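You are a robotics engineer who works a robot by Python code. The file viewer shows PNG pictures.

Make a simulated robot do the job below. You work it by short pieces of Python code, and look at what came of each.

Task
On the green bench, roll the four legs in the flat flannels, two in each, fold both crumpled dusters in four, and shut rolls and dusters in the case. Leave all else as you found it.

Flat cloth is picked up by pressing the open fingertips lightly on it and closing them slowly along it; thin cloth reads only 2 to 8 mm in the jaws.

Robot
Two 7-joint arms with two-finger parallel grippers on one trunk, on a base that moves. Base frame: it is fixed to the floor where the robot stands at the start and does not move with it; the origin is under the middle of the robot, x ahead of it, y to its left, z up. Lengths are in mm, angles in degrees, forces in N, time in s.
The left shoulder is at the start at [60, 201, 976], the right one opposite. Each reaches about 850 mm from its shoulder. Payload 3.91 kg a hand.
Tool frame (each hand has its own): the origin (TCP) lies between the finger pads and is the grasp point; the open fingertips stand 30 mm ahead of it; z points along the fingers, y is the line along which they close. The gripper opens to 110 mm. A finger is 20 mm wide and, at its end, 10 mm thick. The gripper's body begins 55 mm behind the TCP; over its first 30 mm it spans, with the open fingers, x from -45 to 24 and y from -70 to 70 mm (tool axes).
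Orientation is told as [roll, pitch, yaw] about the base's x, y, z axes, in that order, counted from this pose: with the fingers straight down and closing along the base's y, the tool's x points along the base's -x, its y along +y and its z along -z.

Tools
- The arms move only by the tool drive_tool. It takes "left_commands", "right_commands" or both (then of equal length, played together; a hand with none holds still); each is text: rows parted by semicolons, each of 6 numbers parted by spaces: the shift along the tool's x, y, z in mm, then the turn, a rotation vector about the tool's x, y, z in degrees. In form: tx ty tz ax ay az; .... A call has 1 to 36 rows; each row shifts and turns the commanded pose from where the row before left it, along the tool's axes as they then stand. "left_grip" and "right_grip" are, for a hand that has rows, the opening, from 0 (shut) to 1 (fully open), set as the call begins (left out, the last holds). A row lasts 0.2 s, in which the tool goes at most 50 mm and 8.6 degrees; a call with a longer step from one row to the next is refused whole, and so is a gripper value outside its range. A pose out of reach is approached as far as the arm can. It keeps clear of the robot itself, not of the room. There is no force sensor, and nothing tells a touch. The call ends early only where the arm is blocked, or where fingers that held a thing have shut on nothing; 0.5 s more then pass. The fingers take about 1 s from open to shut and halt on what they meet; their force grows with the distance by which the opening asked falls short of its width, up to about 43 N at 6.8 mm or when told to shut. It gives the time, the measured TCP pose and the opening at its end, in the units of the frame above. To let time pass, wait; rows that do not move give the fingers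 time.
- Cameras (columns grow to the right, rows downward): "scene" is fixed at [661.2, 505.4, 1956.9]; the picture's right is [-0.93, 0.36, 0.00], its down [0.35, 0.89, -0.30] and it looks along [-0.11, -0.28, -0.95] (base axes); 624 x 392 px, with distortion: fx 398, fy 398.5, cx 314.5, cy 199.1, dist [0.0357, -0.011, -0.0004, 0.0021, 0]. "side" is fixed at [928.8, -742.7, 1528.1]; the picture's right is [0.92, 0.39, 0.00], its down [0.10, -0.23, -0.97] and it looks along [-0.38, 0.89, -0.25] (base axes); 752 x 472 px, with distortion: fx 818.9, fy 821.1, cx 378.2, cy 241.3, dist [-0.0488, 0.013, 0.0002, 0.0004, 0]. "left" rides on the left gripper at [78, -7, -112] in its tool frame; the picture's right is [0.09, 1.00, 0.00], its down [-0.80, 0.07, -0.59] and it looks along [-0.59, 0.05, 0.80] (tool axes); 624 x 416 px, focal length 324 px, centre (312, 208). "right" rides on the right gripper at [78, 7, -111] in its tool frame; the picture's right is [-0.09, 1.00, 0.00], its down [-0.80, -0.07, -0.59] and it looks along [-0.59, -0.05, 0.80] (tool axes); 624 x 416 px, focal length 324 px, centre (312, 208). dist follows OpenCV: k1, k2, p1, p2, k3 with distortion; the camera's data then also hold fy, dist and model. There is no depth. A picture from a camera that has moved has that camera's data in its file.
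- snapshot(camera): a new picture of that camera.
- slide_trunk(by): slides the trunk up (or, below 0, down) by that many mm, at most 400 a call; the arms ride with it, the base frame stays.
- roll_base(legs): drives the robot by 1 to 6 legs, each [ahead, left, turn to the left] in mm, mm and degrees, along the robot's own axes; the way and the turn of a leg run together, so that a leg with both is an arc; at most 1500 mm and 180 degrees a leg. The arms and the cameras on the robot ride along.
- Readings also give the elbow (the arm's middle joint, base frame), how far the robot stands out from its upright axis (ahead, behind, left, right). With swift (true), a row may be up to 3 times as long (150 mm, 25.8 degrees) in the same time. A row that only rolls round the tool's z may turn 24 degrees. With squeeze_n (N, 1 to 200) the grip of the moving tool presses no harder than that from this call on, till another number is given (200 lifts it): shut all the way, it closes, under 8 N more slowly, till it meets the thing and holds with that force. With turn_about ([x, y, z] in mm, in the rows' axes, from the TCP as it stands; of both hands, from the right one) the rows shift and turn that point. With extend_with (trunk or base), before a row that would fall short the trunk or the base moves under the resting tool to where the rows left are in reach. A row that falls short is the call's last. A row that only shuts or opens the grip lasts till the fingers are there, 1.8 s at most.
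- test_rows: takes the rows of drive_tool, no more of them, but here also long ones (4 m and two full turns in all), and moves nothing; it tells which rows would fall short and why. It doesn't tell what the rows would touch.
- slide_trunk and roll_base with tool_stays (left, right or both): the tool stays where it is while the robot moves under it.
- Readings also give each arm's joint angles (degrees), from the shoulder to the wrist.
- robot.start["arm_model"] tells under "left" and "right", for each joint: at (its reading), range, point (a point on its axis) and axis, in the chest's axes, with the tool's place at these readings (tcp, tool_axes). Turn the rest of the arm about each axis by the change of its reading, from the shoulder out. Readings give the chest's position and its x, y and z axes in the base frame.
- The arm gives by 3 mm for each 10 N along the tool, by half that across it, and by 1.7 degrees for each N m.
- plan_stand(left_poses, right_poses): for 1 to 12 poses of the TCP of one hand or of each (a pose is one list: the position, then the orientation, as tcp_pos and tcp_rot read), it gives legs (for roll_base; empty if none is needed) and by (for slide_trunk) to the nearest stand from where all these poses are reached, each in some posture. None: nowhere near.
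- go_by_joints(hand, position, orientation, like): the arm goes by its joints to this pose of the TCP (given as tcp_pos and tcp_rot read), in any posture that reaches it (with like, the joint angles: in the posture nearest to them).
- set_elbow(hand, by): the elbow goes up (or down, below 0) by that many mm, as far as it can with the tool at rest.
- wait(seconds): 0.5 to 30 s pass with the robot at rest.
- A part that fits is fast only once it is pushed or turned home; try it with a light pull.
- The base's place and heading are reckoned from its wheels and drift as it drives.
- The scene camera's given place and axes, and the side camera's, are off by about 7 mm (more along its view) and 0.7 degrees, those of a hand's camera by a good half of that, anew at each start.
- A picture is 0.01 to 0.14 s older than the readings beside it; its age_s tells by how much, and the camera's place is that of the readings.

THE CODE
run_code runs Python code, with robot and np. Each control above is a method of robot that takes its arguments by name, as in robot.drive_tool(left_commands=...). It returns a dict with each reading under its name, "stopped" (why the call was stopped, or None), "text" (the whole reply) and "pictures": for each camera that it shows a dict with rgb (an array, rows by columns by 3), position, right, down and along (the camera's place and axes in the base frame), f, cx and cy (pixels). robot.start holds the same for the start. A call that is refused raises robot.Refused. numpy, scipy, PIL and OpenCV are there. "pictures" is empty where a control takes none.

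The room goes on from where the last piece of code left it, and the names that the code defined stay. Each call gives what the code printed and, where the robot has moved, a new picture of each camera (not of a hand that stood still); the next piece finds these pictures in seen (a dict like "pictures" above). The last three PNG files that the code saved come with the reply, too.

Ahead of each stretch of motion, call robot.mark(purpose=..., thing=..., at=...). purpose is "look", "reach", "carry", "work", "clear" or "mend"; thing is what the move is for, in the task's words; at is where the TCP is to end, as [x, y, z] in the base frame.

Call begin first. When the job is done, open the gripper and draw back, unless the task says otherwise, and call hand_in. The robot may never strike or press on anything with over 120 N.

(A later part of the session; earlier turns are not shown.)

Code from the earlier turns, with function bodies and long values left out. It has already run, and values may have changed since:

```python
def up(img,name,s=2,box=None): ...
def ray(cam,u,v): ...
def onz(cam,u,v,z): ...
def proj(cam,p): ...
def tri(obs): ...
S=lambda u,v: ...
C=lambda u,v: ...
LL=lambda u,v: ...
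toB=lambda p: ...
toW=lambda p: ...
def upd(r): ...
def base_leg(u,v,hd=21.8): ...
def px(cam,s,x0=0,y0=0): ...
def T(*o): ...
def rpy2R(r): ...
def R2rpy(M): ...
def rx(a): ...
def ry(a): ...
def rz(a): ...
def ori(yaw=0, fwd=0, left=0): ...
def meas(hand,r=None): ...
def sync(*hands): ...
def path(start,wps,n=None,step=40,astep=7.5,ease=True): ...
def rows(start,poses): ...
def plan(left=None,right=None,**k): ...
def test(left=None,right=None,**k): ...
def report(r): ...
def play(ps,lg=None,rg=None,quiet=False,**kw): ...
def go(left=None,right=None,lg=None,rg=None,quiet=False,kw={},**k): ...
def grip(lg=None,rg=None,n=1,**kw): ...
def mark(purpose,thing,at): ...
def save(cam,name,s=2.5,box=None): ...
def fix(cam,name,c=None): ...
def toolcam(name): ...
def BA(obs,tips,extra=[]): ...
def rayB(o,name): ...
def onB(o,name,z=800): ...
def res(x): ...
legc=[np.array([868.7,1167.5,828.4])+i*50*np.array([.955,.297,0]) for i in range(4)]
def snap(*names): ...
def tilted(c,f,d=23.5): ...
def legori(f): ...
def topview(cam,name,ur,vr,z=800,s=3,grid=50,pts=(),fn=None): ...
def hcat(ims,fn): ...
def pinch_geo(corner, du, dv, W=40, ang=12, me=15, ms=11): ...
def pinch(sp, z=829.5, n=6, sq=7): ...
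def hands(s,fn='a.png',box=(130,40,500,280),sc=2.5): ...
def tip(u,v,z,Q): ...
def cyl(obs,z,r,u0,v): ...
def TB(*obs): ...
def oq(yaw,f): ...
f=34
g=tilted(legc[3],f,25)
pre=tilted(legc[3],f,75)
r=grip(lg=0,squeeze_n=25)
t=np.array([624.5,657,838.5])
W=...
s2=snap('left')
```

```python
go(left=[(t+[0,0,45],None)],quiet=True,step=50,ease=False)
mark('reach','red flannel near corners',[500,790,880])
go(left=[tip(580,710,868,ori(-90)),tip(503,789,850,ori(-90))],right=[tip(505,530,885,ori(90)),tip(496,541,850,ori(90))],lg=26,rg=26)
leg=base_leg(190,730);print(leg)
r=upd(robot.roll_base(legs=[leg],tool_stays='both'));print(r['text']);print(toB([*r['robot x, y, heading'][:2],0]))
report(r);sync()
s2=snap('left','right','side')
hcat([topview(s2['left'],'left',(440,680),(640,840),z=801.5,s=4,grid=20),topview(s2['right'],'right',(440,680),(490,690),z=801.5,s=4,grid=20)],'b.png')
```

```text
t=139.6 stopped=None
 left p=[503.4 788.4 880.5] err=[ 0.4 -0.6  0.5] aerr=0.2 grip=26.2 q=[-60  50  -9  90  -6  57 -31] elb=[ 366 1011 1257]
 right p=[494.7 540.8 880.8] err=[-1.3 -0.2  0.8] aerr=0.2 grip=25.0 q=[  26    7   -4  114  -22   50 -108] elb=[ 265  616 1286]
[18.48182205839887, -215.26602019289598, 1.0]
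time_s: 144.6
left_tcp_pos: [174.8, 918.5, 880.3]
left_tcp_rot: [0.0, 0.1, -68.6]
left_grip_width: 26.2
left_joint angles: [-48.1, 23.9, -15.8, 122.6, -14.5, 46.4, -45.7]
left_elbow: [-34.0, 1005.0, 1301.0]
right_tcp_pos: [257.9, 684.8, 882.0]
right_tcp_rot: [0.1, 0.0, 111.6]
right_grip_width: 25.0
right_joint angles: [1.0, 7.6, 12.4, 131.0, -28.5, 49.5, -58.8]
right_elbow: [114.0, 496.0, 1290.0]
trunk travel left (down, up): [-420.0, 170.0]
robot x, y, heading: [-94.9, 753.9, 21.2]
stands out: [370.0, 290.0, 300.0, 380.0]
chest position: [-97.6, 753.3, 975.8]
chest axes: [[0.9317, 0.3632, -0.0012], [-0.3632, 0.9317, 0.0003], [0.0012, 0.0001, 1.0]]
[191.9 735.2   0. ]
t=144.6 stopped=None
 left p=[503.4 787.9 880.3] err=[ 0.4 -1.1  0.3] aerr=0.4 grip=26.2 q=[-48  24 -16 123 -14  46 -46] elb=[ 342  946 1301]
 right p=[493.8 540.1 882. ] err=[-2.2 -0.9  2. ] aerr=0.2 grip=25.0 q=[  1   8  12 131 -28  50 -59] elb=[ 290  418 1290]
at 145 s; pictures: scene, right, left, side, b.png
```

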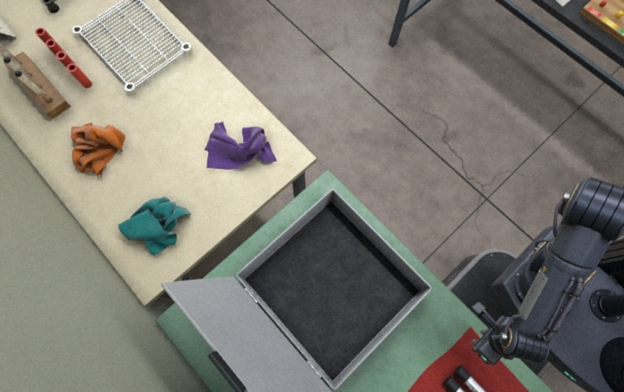

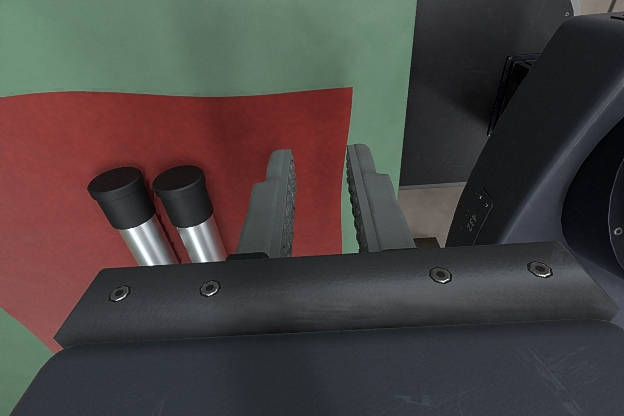

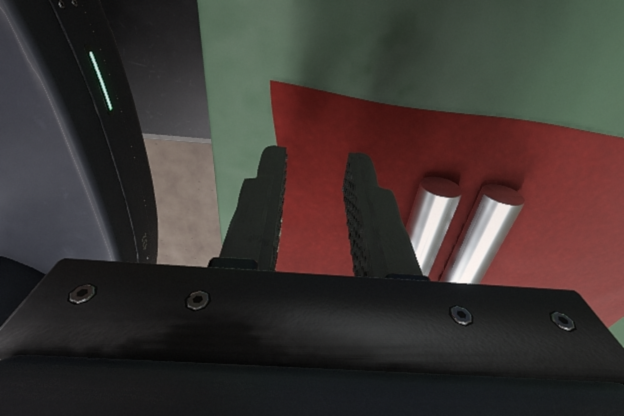

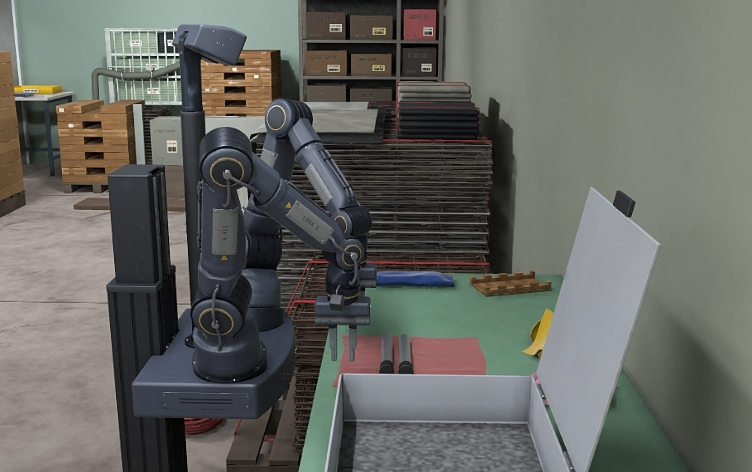

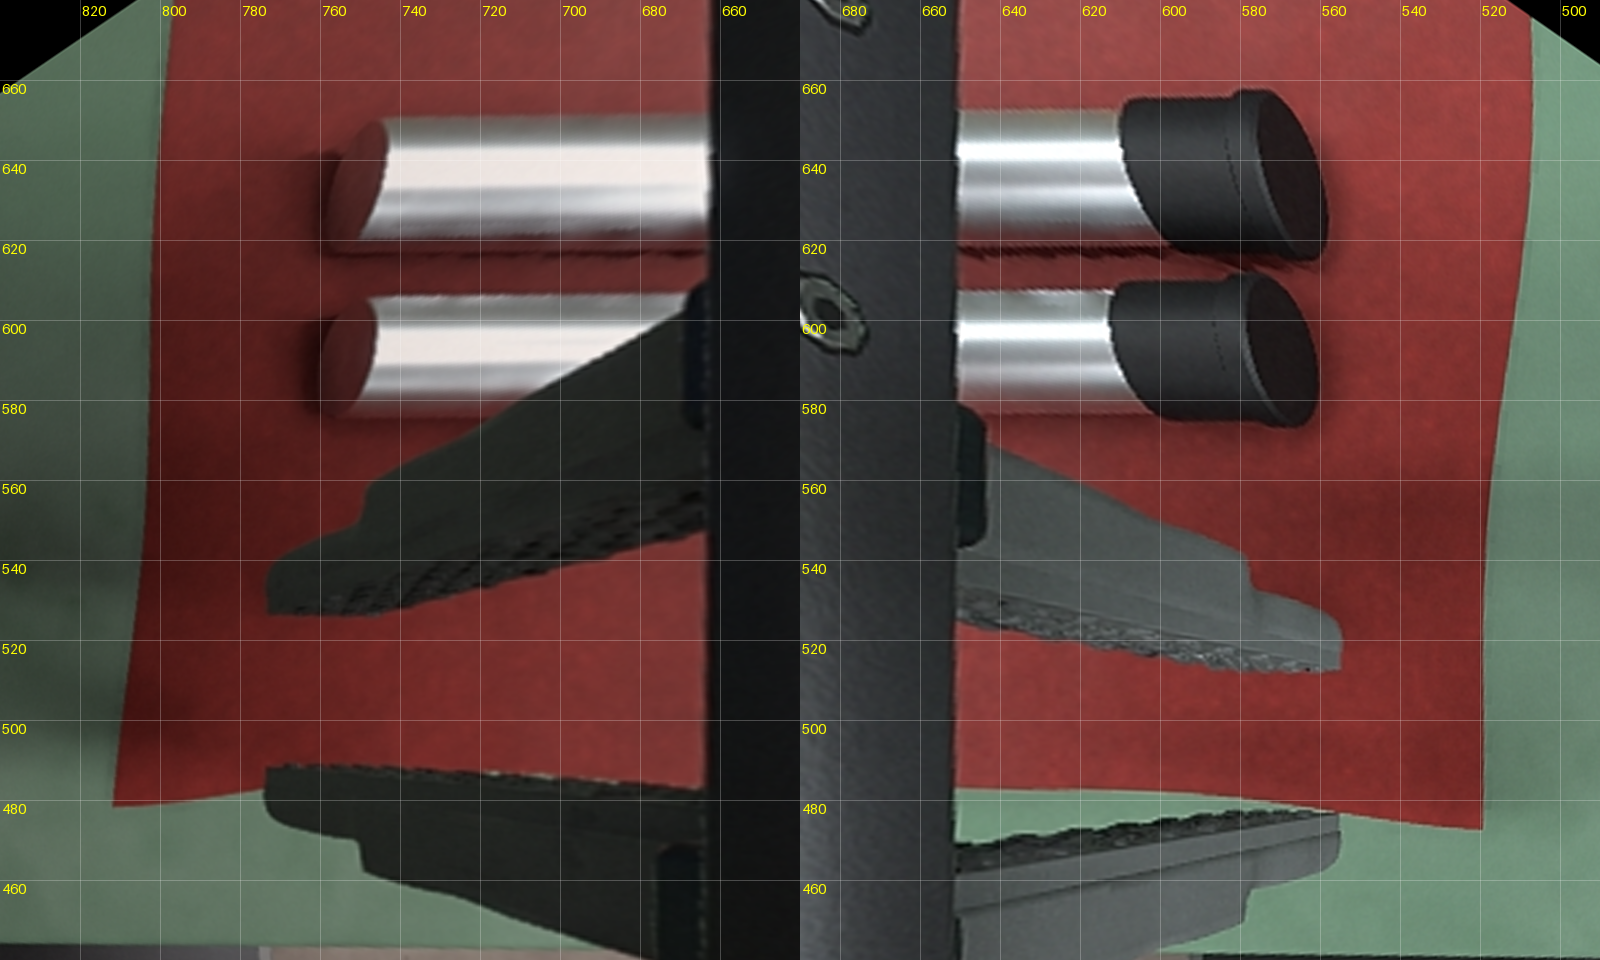

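```python
Lw=[tip(498,790,812,ori(-90)),tip(498,790,800,ori(-90))];Rw=[tip(492,541,812,ori(90)),tip(492,541,800,ori(90))]
mark('reach','red flannel near corners',Lw[-1][0])
go(left=Lw,right=Rw,step=18)
mark('work','red flannel near corners',[506,790,830])
r=pinch({'left':[7,0],'right':[7,0]},z=830,n=3,sq=15)
s3=snap('left','right');hands(s3,'b.png',box=(200,70,440,230),sc=4)
assert 1<r['left_grip_width']<8 and 1<r['right_grip_width']<8
arc=[(3,812,0),(14,832,-5),(38,848,-12),(70,853,-22),(100,848,-30),(120,839,-36),(134,831,-40)]
Lw=[tip(505+d*.99,789.5,z,ori(-90,f)) for d,z,f in arc];Rw=[tip(499+d*1.07,541.5,z+1.5,ori(90,f)) for d,z,f in arc]
tt=test(left=Lw,right=Rw,step=18,astep=5);print(tt);assert tt.startswith('every')
mark('work','red flannel over the legs',Lw[-1][0])
go(left=Lw,right=Rw,step=18,astep=5)
s2=snap('left','right','side')
hands(s2,box=(100,20,500,260),sc=2.4);save(s2['side'],'c.png',9,(350,300,500,390))
```

```text
t=145.8 stopped=None
 left p=[498.  789.4 831.3] err=[-0.  -0.6  1.3] aerr=0.1 grip=26.2 q=[-46  31 -16 126 -16  35 -44] elb=[ 370  918 1291]
 right p=[491.8 541.  831.3] err=[-0.2 -0.   1.3] aerr=0.2 grip=25.0 q=[  1  16   9 135 -38  39 -51] elb=[ 339  420 1281]
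t=148.8 stopped=None
 left p=[504.1 790.  831.3] err=[-0.9 -0.   1.3] aerr=0.1 grip=1.9 q=[-45  31 -16 126 -16  36 -45] elb=[ 374  919 1290]
 right p=[498.4 541.3 831.4] err=[-0.6  0.3  1.4] aerr=0.0 grip=1.9 q=[  1  17   9 133 -37  39 -52] elb=[ 344  420 1279]
every row is in reach
t=151.7 stopped=None
 left p=[656.5 789.4 854.1] err=[-0.5 -0.1  0.1] aerr=0.3 grip=1.9 q=[-20  62  -9  62   2  99 -70] elb=[ 530  894 1160]
 right p=[661.2 542.  855.8] err=[-0.5  0.5  0.3] aerr=0.2 grip=1.9 q=[  2  56  10  66 -20 102 -74] elb=[ 524  456 1152]
at 152 s; pictures: scene, right, left, side, b.png, a.png, c.png
```

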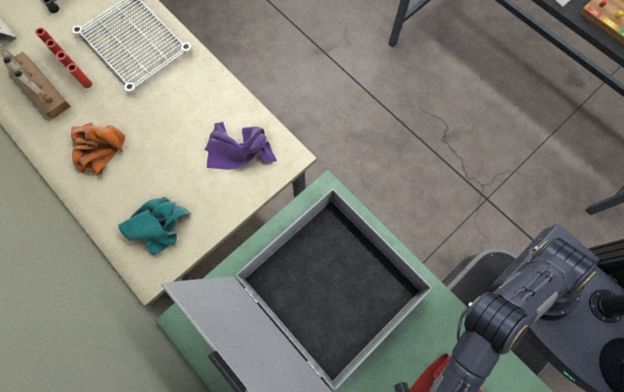

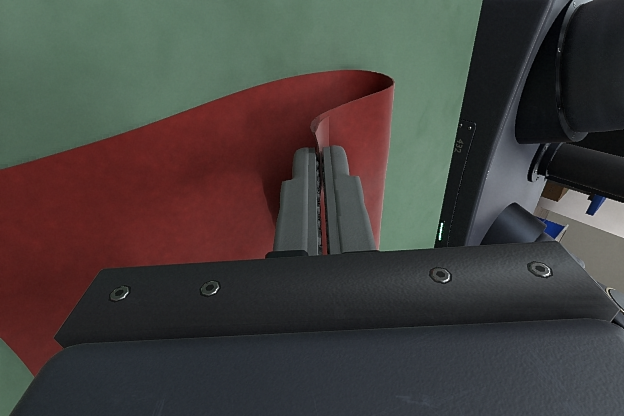

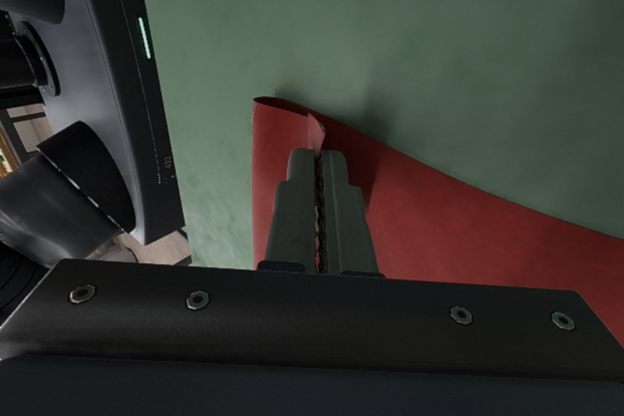

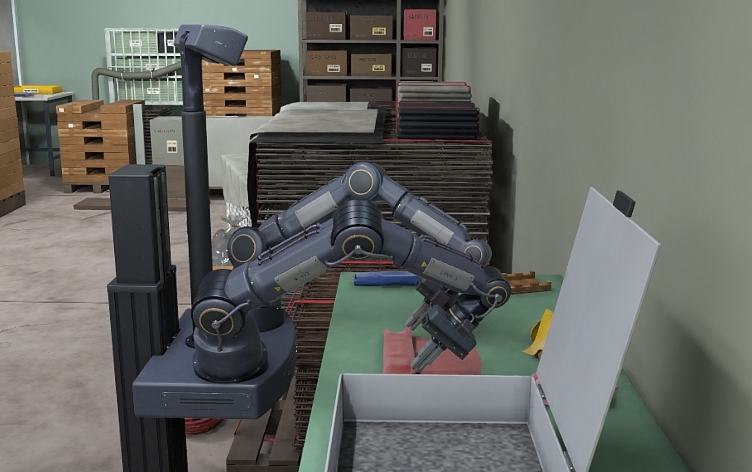

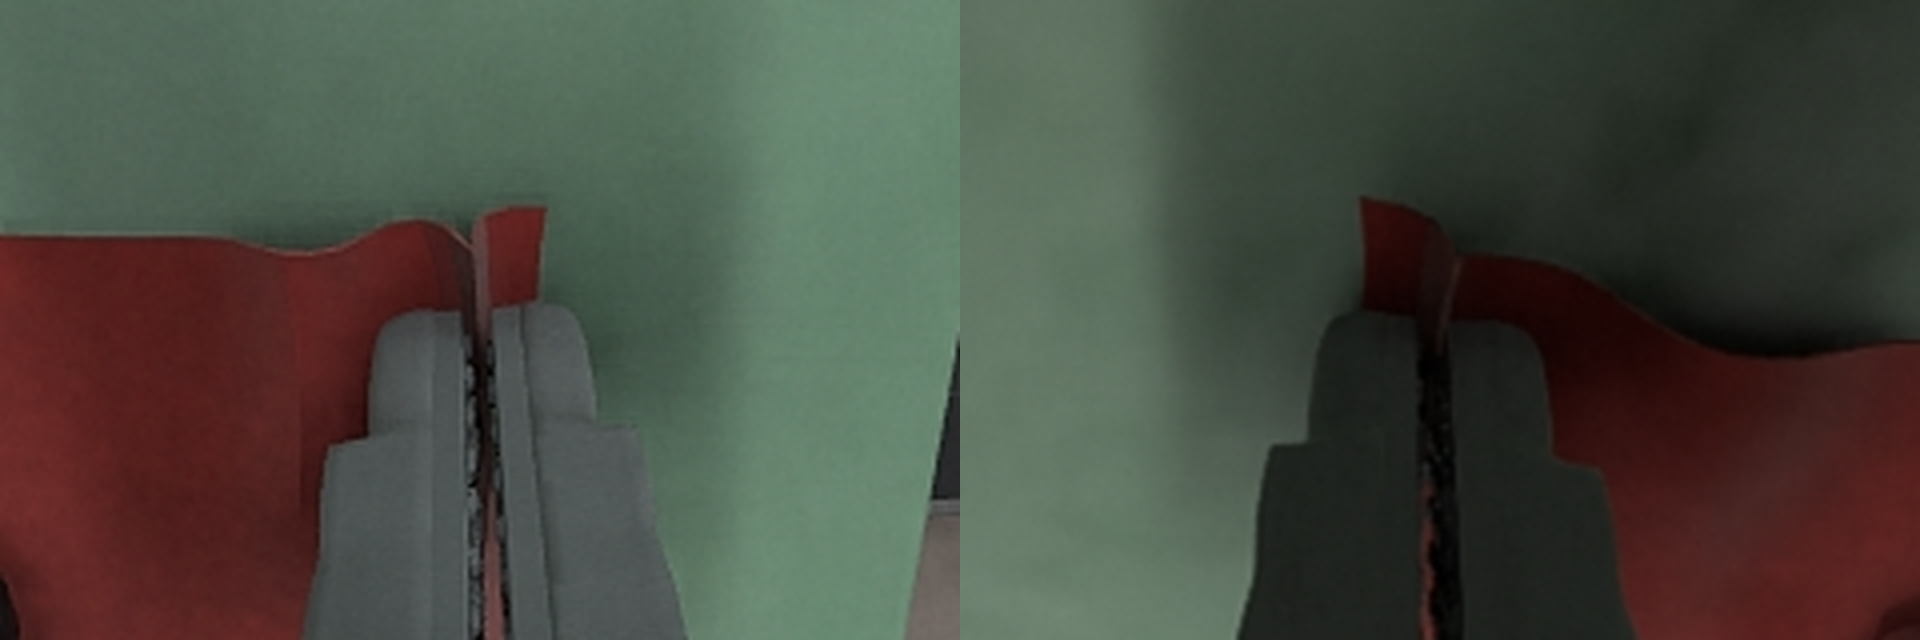

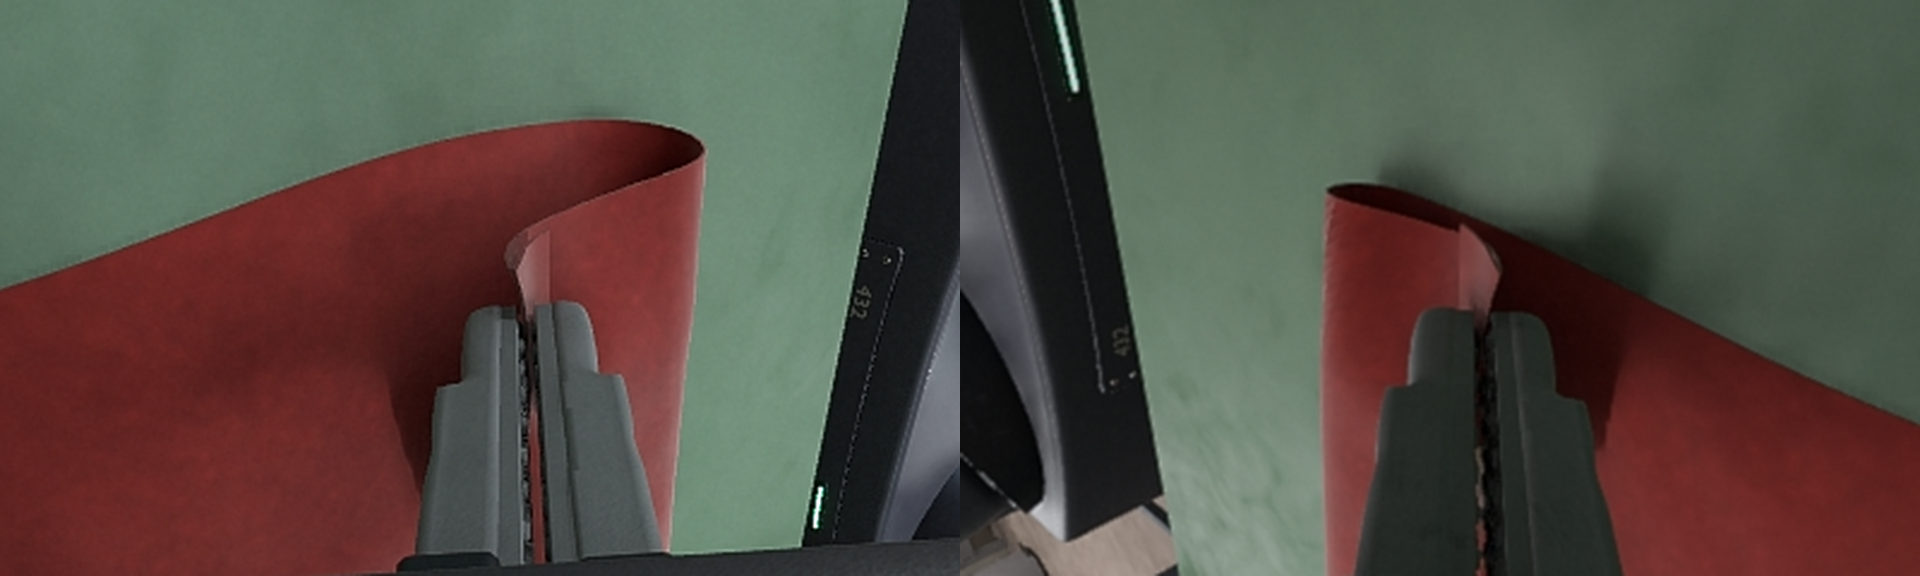

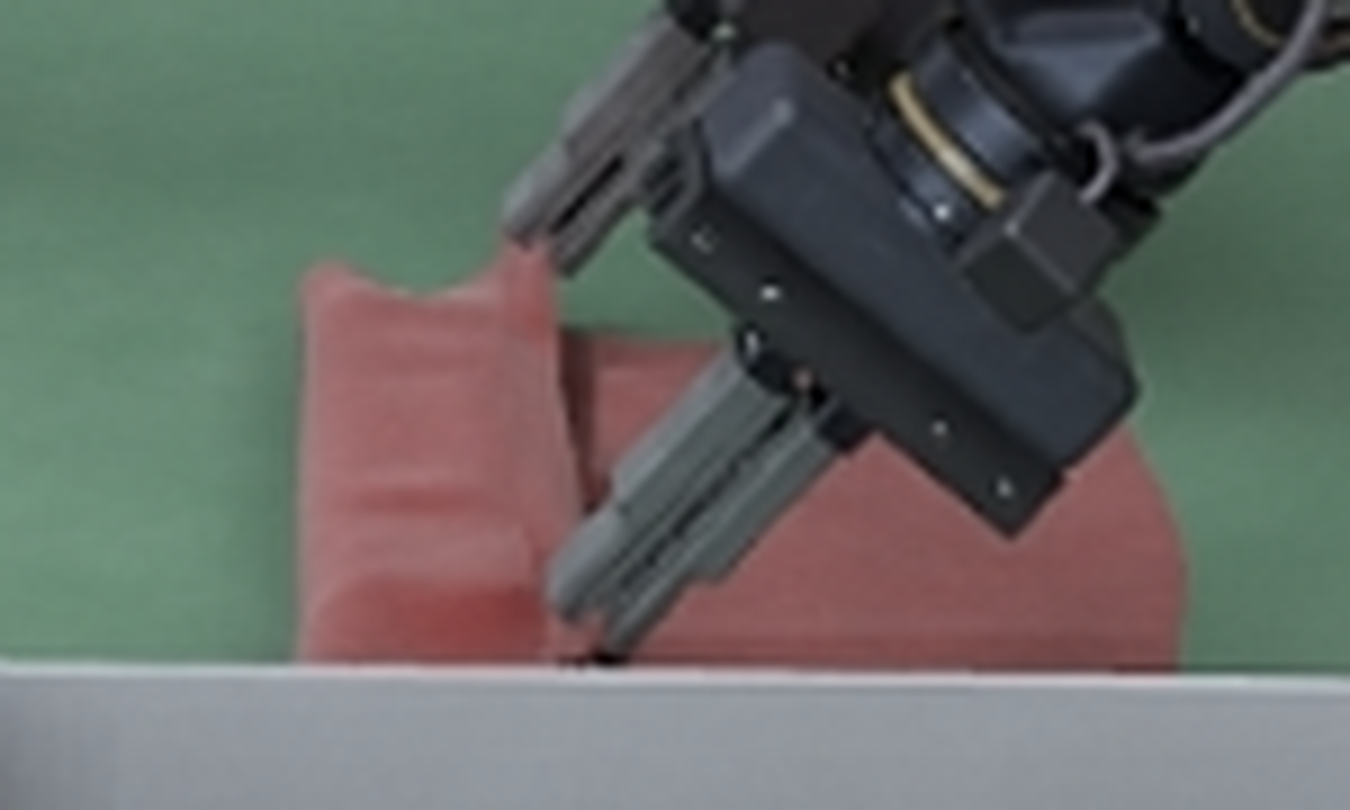

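```python
mark('clear','red flannel',[690,790,880])
grip(lg=22,rg=22,n=2,quiet=True)
mark('reach','red flannel far corners',[783,778,865])
Lw=[tip(657,789.5,845,ori(-90,-36)),tip(720,785,855,ori(-90,-15)),tip(775,778,838,ori(-90,0))];Rw=[tip(662,541.5,847,ori(90,-36)),tip(720,535,855,ori(90,-15)),tip(770,528,838,ori(90,0))]
go(left=Lw,right=Rw,step=30,lg=26,rg=26)
s2=snap('left','right','side')
hcat([topview(s2['left'],'left',(570,860),(640,840),z=801.5,s=4,grid=20),topview(s2['right'],'right',(570,860),(480,680),z=801.5,s=4,grid=20)],'b.png');save(s2['side'],'c.png',9,(350,300,500,390))
```

```text
t=156.3 stopped=None
 left p=[775.3 776.9 867.9] err=[ 0.3 -1.1 -0.1] aerr=0.1 grip=25.9 q=[-25  56 -13  63  -9  68 -68] elb=[ 504  885 1192]
 right p=[769.4 527.2 867.1] err=[-0.6 -0.8 -0.9] aerr=0.2 grip=25.9 q=[  2  46  10  71 -29  68 -73] elb=[ 490  445 1191]
at 156 s; pictures: scene, right, left, side, b.png, c.png
```

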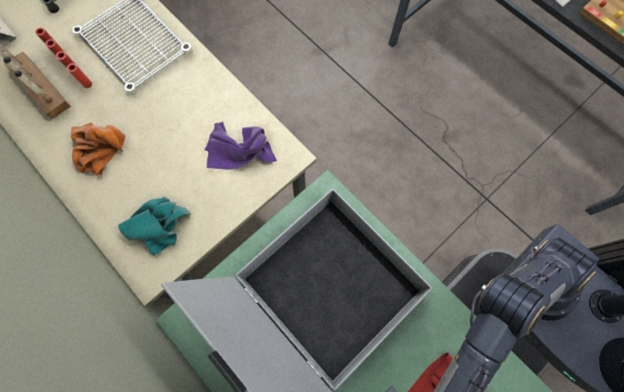

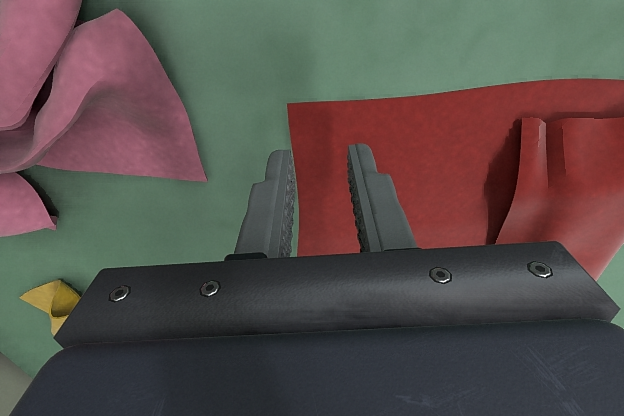

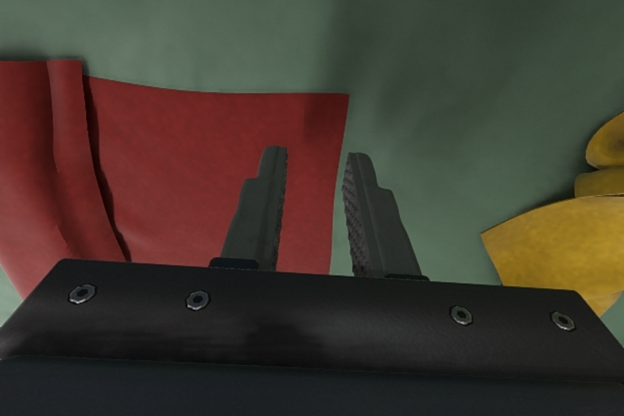

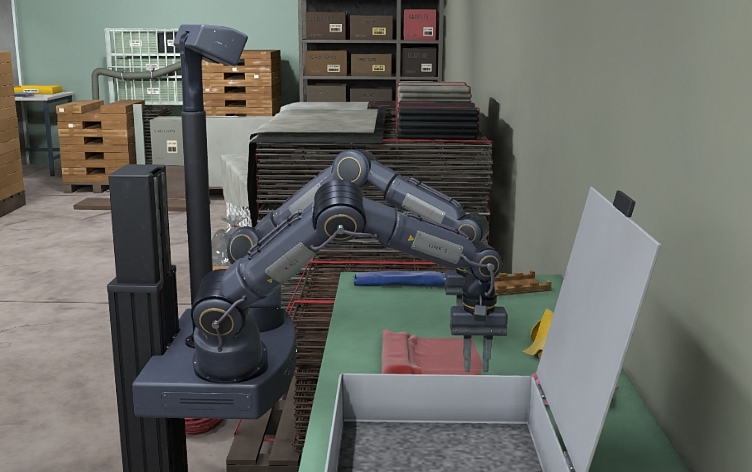

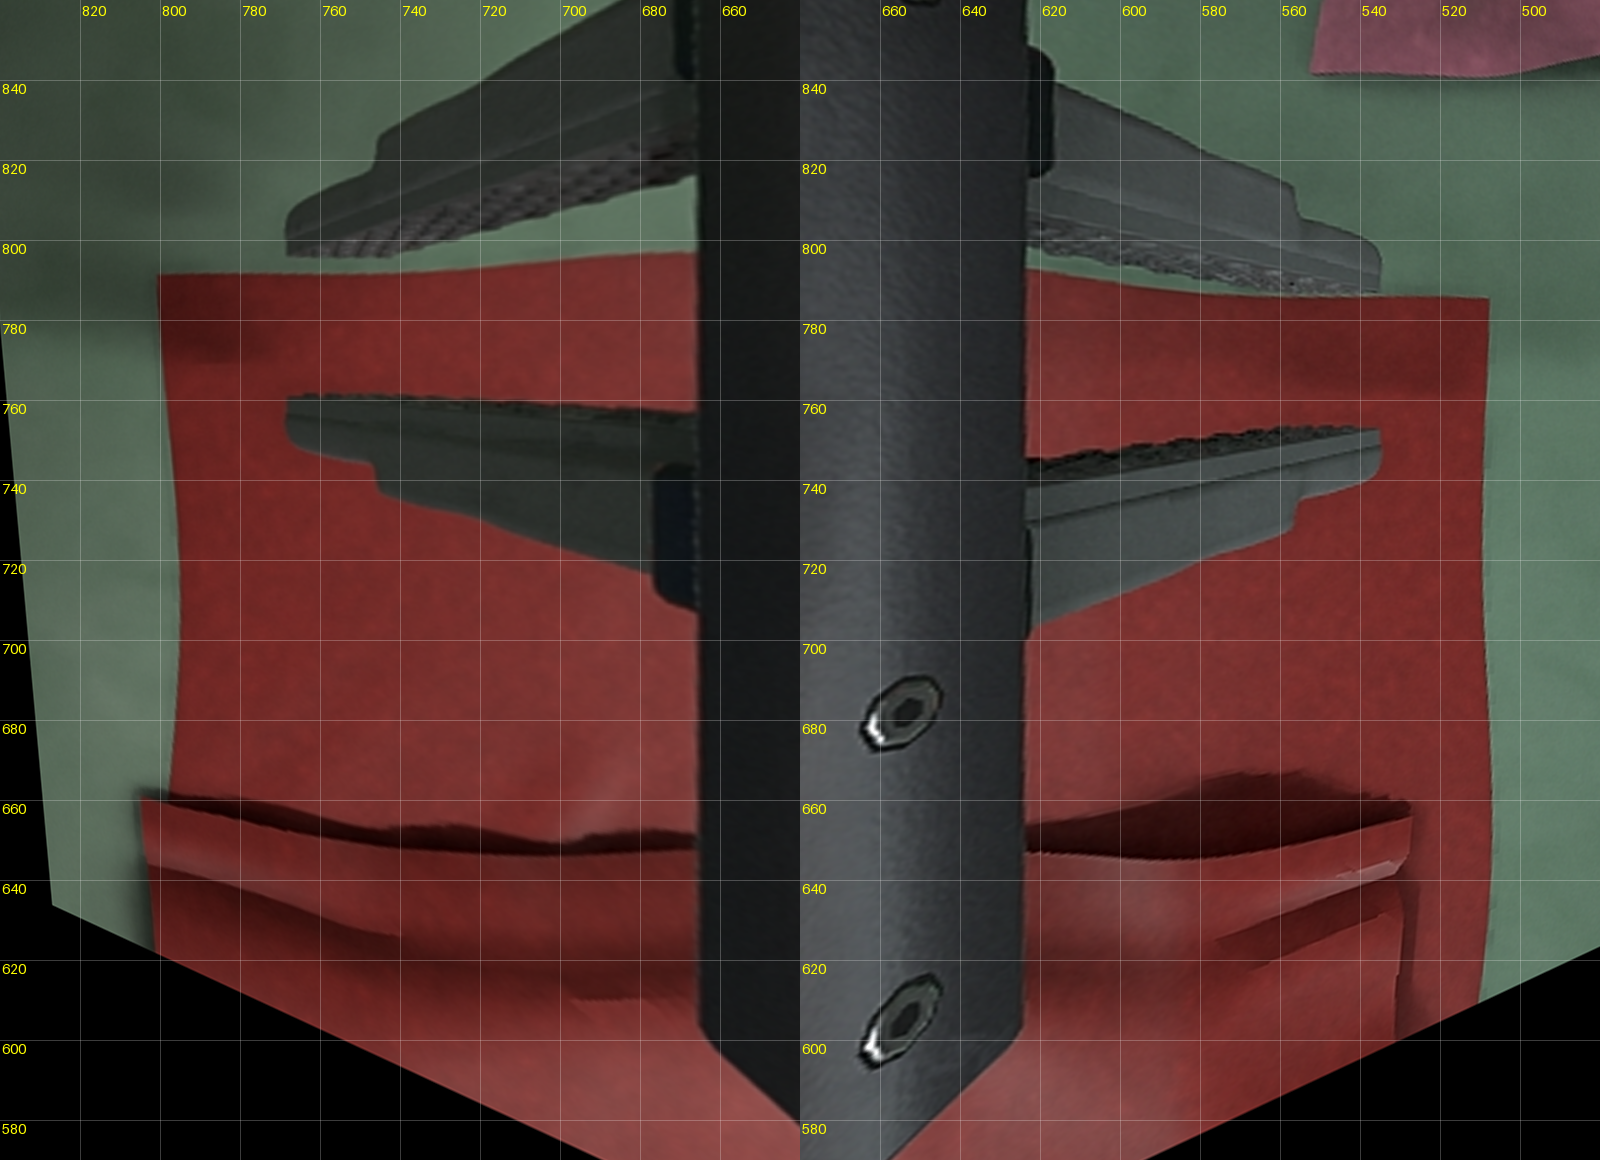

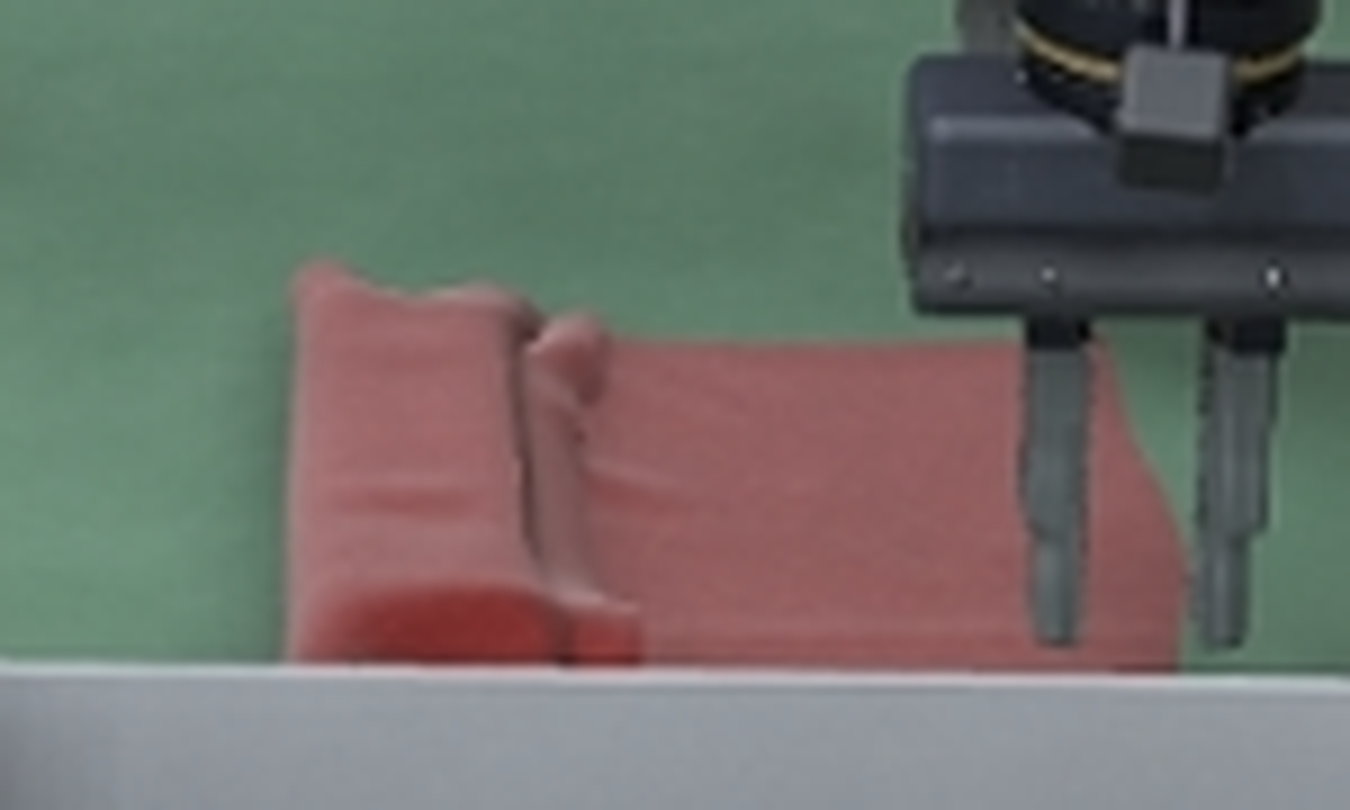

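```python
RD={k:s2[k] for k in ('left','right')}
Lw=[tip(773.7,779,812,ori(-90)),tip(773.7,779,800.3,ori(-90))];Rw=[tip(768.3,529,812,ori(90)),tip(768.3,529,800.5,ori(90))]
go(left=Lw,right=Rw,step=18)
mark('work','red flannel far corners',[766,779,830])
r=pinch({'left':[-8,0],'right':[-8,0]},z=830.3,n=3,sq=15)
assert 1<r['left_grip_width']<8 and 1<r['right_grip_width']<8
arc=[(756,822,0),(741,854,3),(713,884,7),(677,906,11),(637,915,15),(599,908,19),(569,888,22),(548,859,24),(539,833,24),(535,811,24)]
Lw=[tip(u+2,778.5,z,ori(-90,f)) for u,z,f in arc];Rw=[tip(u-2,529.5,z,ori(90,f)) for u,z,f in arc]
tt=test(left=Lw,right=Rw,step=25,astep=5);print(tt)
```

```text
t=157.5 stopped=None
 left p=[773.7 778.  831.5] err=[-0.  -1.   1.2] aerr=0.1 grip=25.9 q=[-25  59 -14  65  -8  62 -69] elb=[ 513  879 1181]
 right p=[767.5 528.9 831.7] err=[-0.8 -0.1  1.2] aerr=0.1 grip=25.9 q=[  3  49   9  73 -30  63 -72] elb=[ 501  445 1180]
t=160.2 stopped=None
 left p=[766.6 777.6 831.5] err=[ 0.9 -1.4  1.2] aerr=0.2 grip=1.9 q=[-26  58 -14  67  -8  61 -68] elb=[ 508  880 1186]
 right p=[760.  529.2 831.6] err=[-0.3  0.2  1.3] aerr=0.5 grip=1.9 q=[  3  48   9  76 -31  61 -72] elb=[ 495  442 1186]
every row is in reach
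at 160 s; pictures: scene, right, left, side
```

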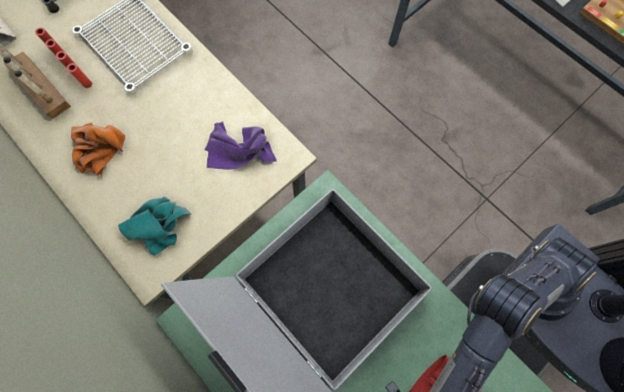

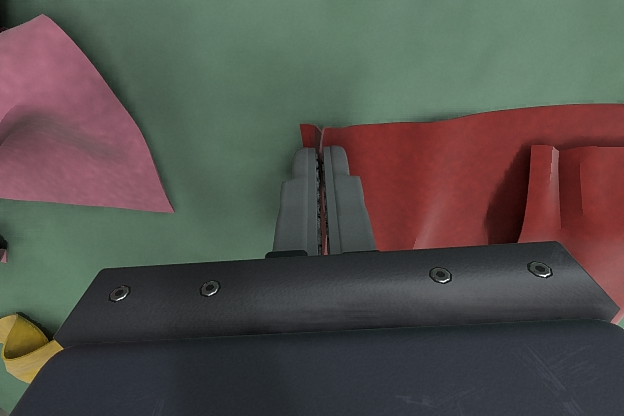

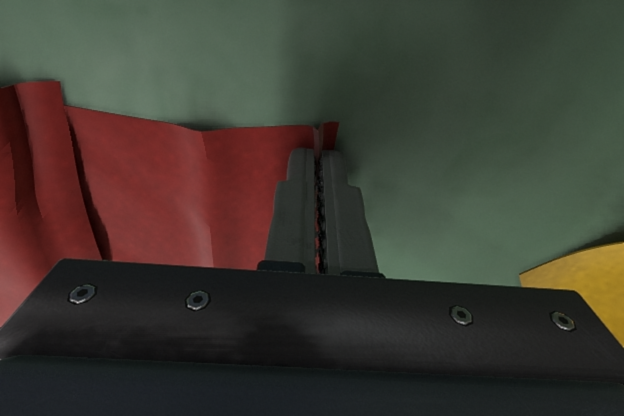

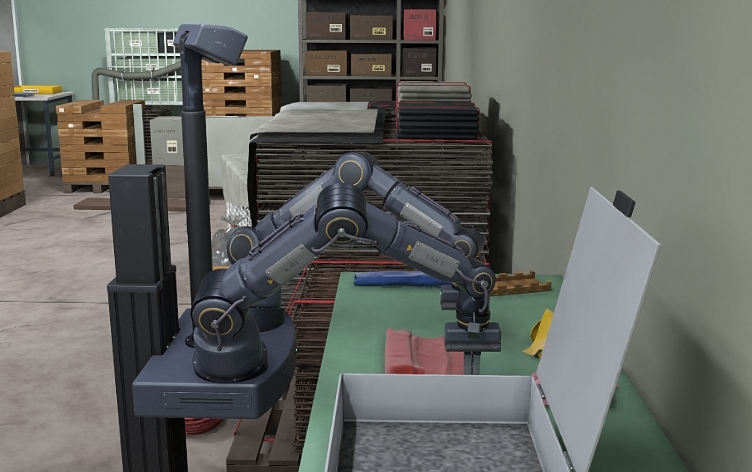

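```python
Lw=[tip(u+2,778.5,z,ori(-90,f*.65)) for u,z,f in arc];Rw=[tip(u-2,529.5,z,ori(90,f*.65)) for u,z,f in arc]
mark('work','red flannel round the legs',Lw[-1][0])
go(left=Lw,right=Rw,step=25,astep=5)
s2=snap('left','right','side')
hands(s2,box=(100,20,500,260),sc=2.4);save(s2['side'],'c.png',9,(330,300,480,390))
```

```text
t=164.0 stopped=None
 left p=[528.7 777.8 839.4] err=[-0.2 -0.7 -0.5] aerr=0.3 grip=1.9 q=[-59  32 -25 129 -31  24 -26] elb=[ 342  891 1297]
 right p=[523.6 529.4 838.8] err=[-1.4 -0.1 -1.1] aerr=0.1 grip=1.9 q=[ -1  12   4 139 -58  26 -36] elb=[ 316  421 1287]
at 164 s; pictures: scene, right, left, side, a.png, c.png
```

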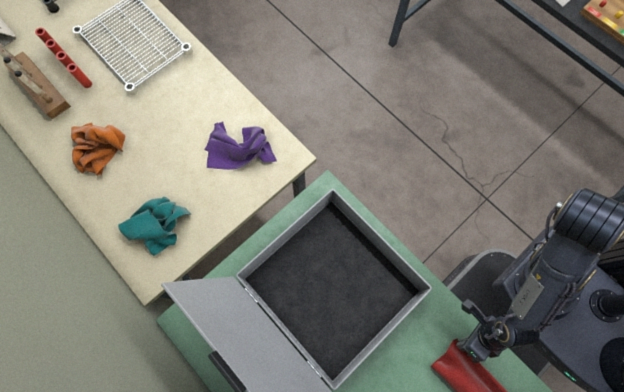

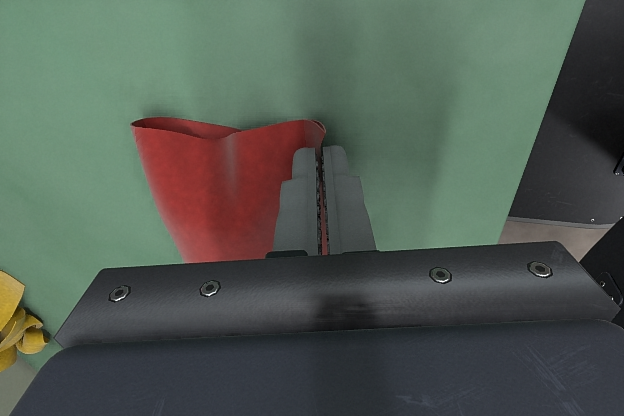

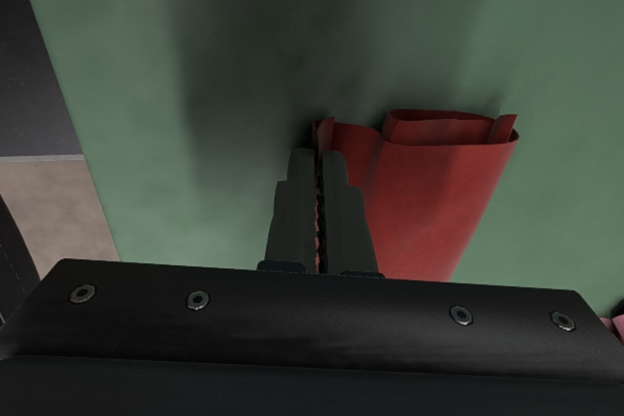

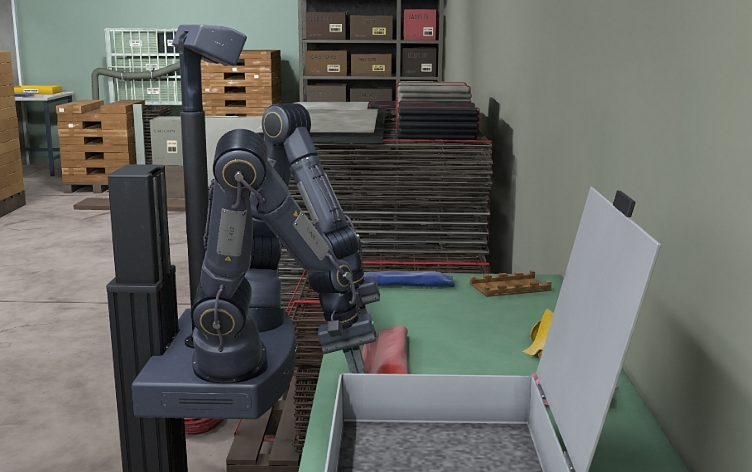

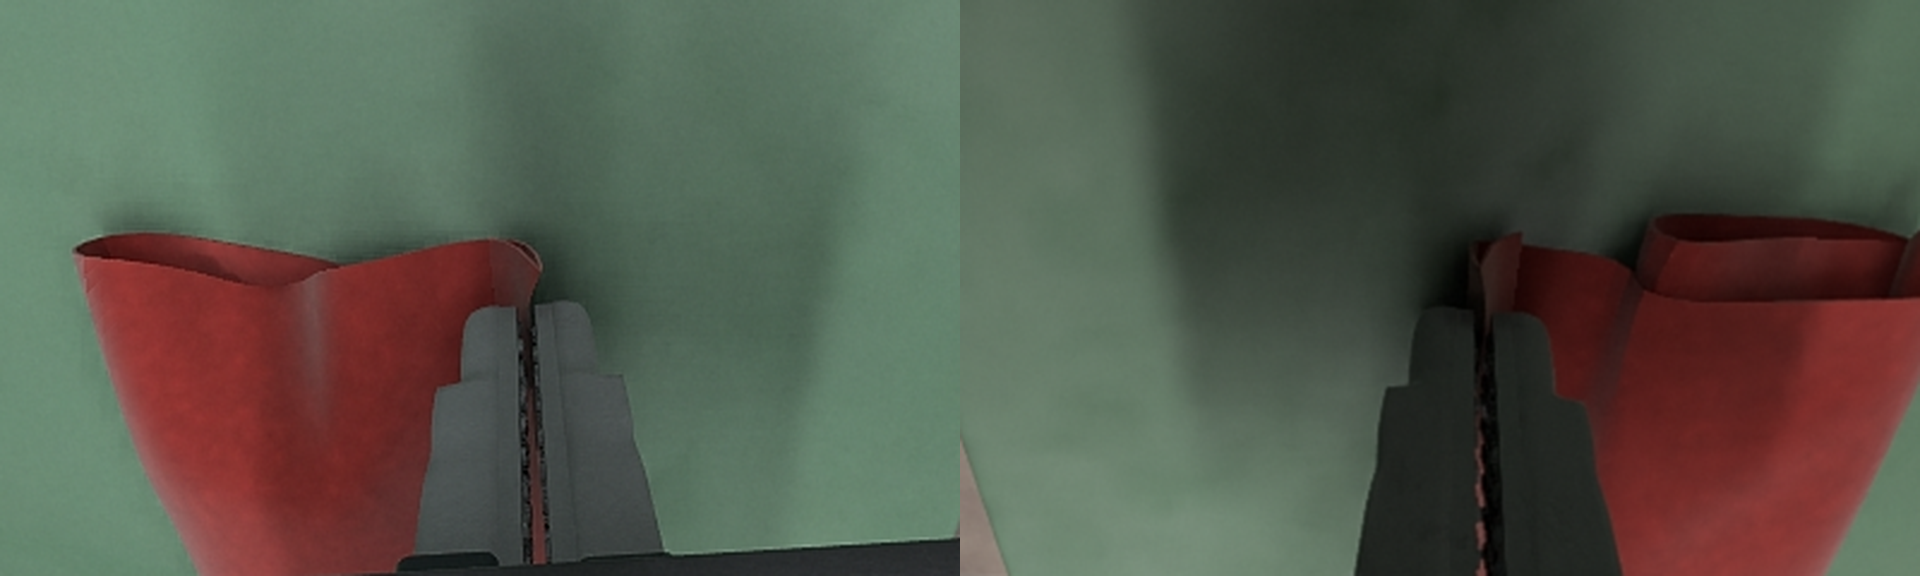

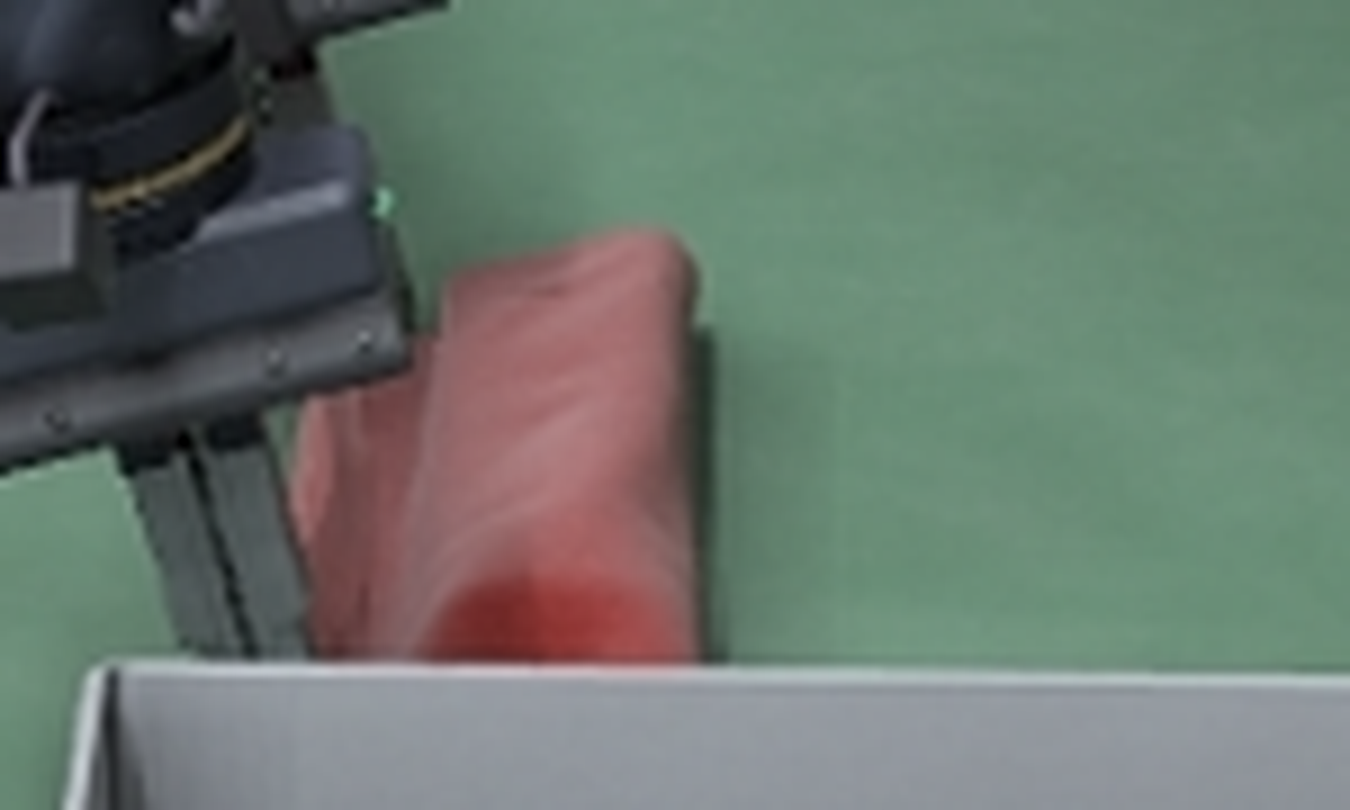

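```python
mark('clear','red flannel',[530,778,880])
grip(lg=20,rg=20,n=2,quiet=True)
Lw=[tip(527,778.5,835,ori(-90,12)),tip(550,750,875,ori(-90,5))];Rw=[tip(523,529.5,835,ori(90,12)),tip(560,505,890,ori(85,5))]
go(left=Lw,right=Rw,step=30,quiet=True,kw=dict(squeeze_n=200))
mark('reach','red roll',[600,657,920])
Lw=[tip(598,660,885,ori(-90))];Rw=[([680,480,980],ori(60,5)),([790,500,1010],ori(30,10))]
print(test(left=Lw,right=Rw))
go(left=Lw,right=Rw,lg=95,rg=60)
s2=snap('left','right','side')
topview(s2['left'],'left',(470,700),(480,820),z=815,s=3,grid=20,fn='b.png');save(s2['right'],'a.png',3,(0,0,624,280))
```

```text
every row is in reach
t=169.0 stopped=None
 left p=[598.1 659.1 915.1] err=[ 0.1 -0.9  0.1] aerr=0.1 grip=94.7 q=[-48  43 -11  88  -9  62 -44] elb=[ 403  857 1267]
 right p=[ 789.1  500.1 1009.3] err=[-0.9  0.1 -0.7] aerr=0.1 grip=60.2 q=[ -5  36   1  62 -22  75 -21] elb=[ 443  456 1240]
at 169 s; pictures: scene, right, left, side, b.png, a.png
```

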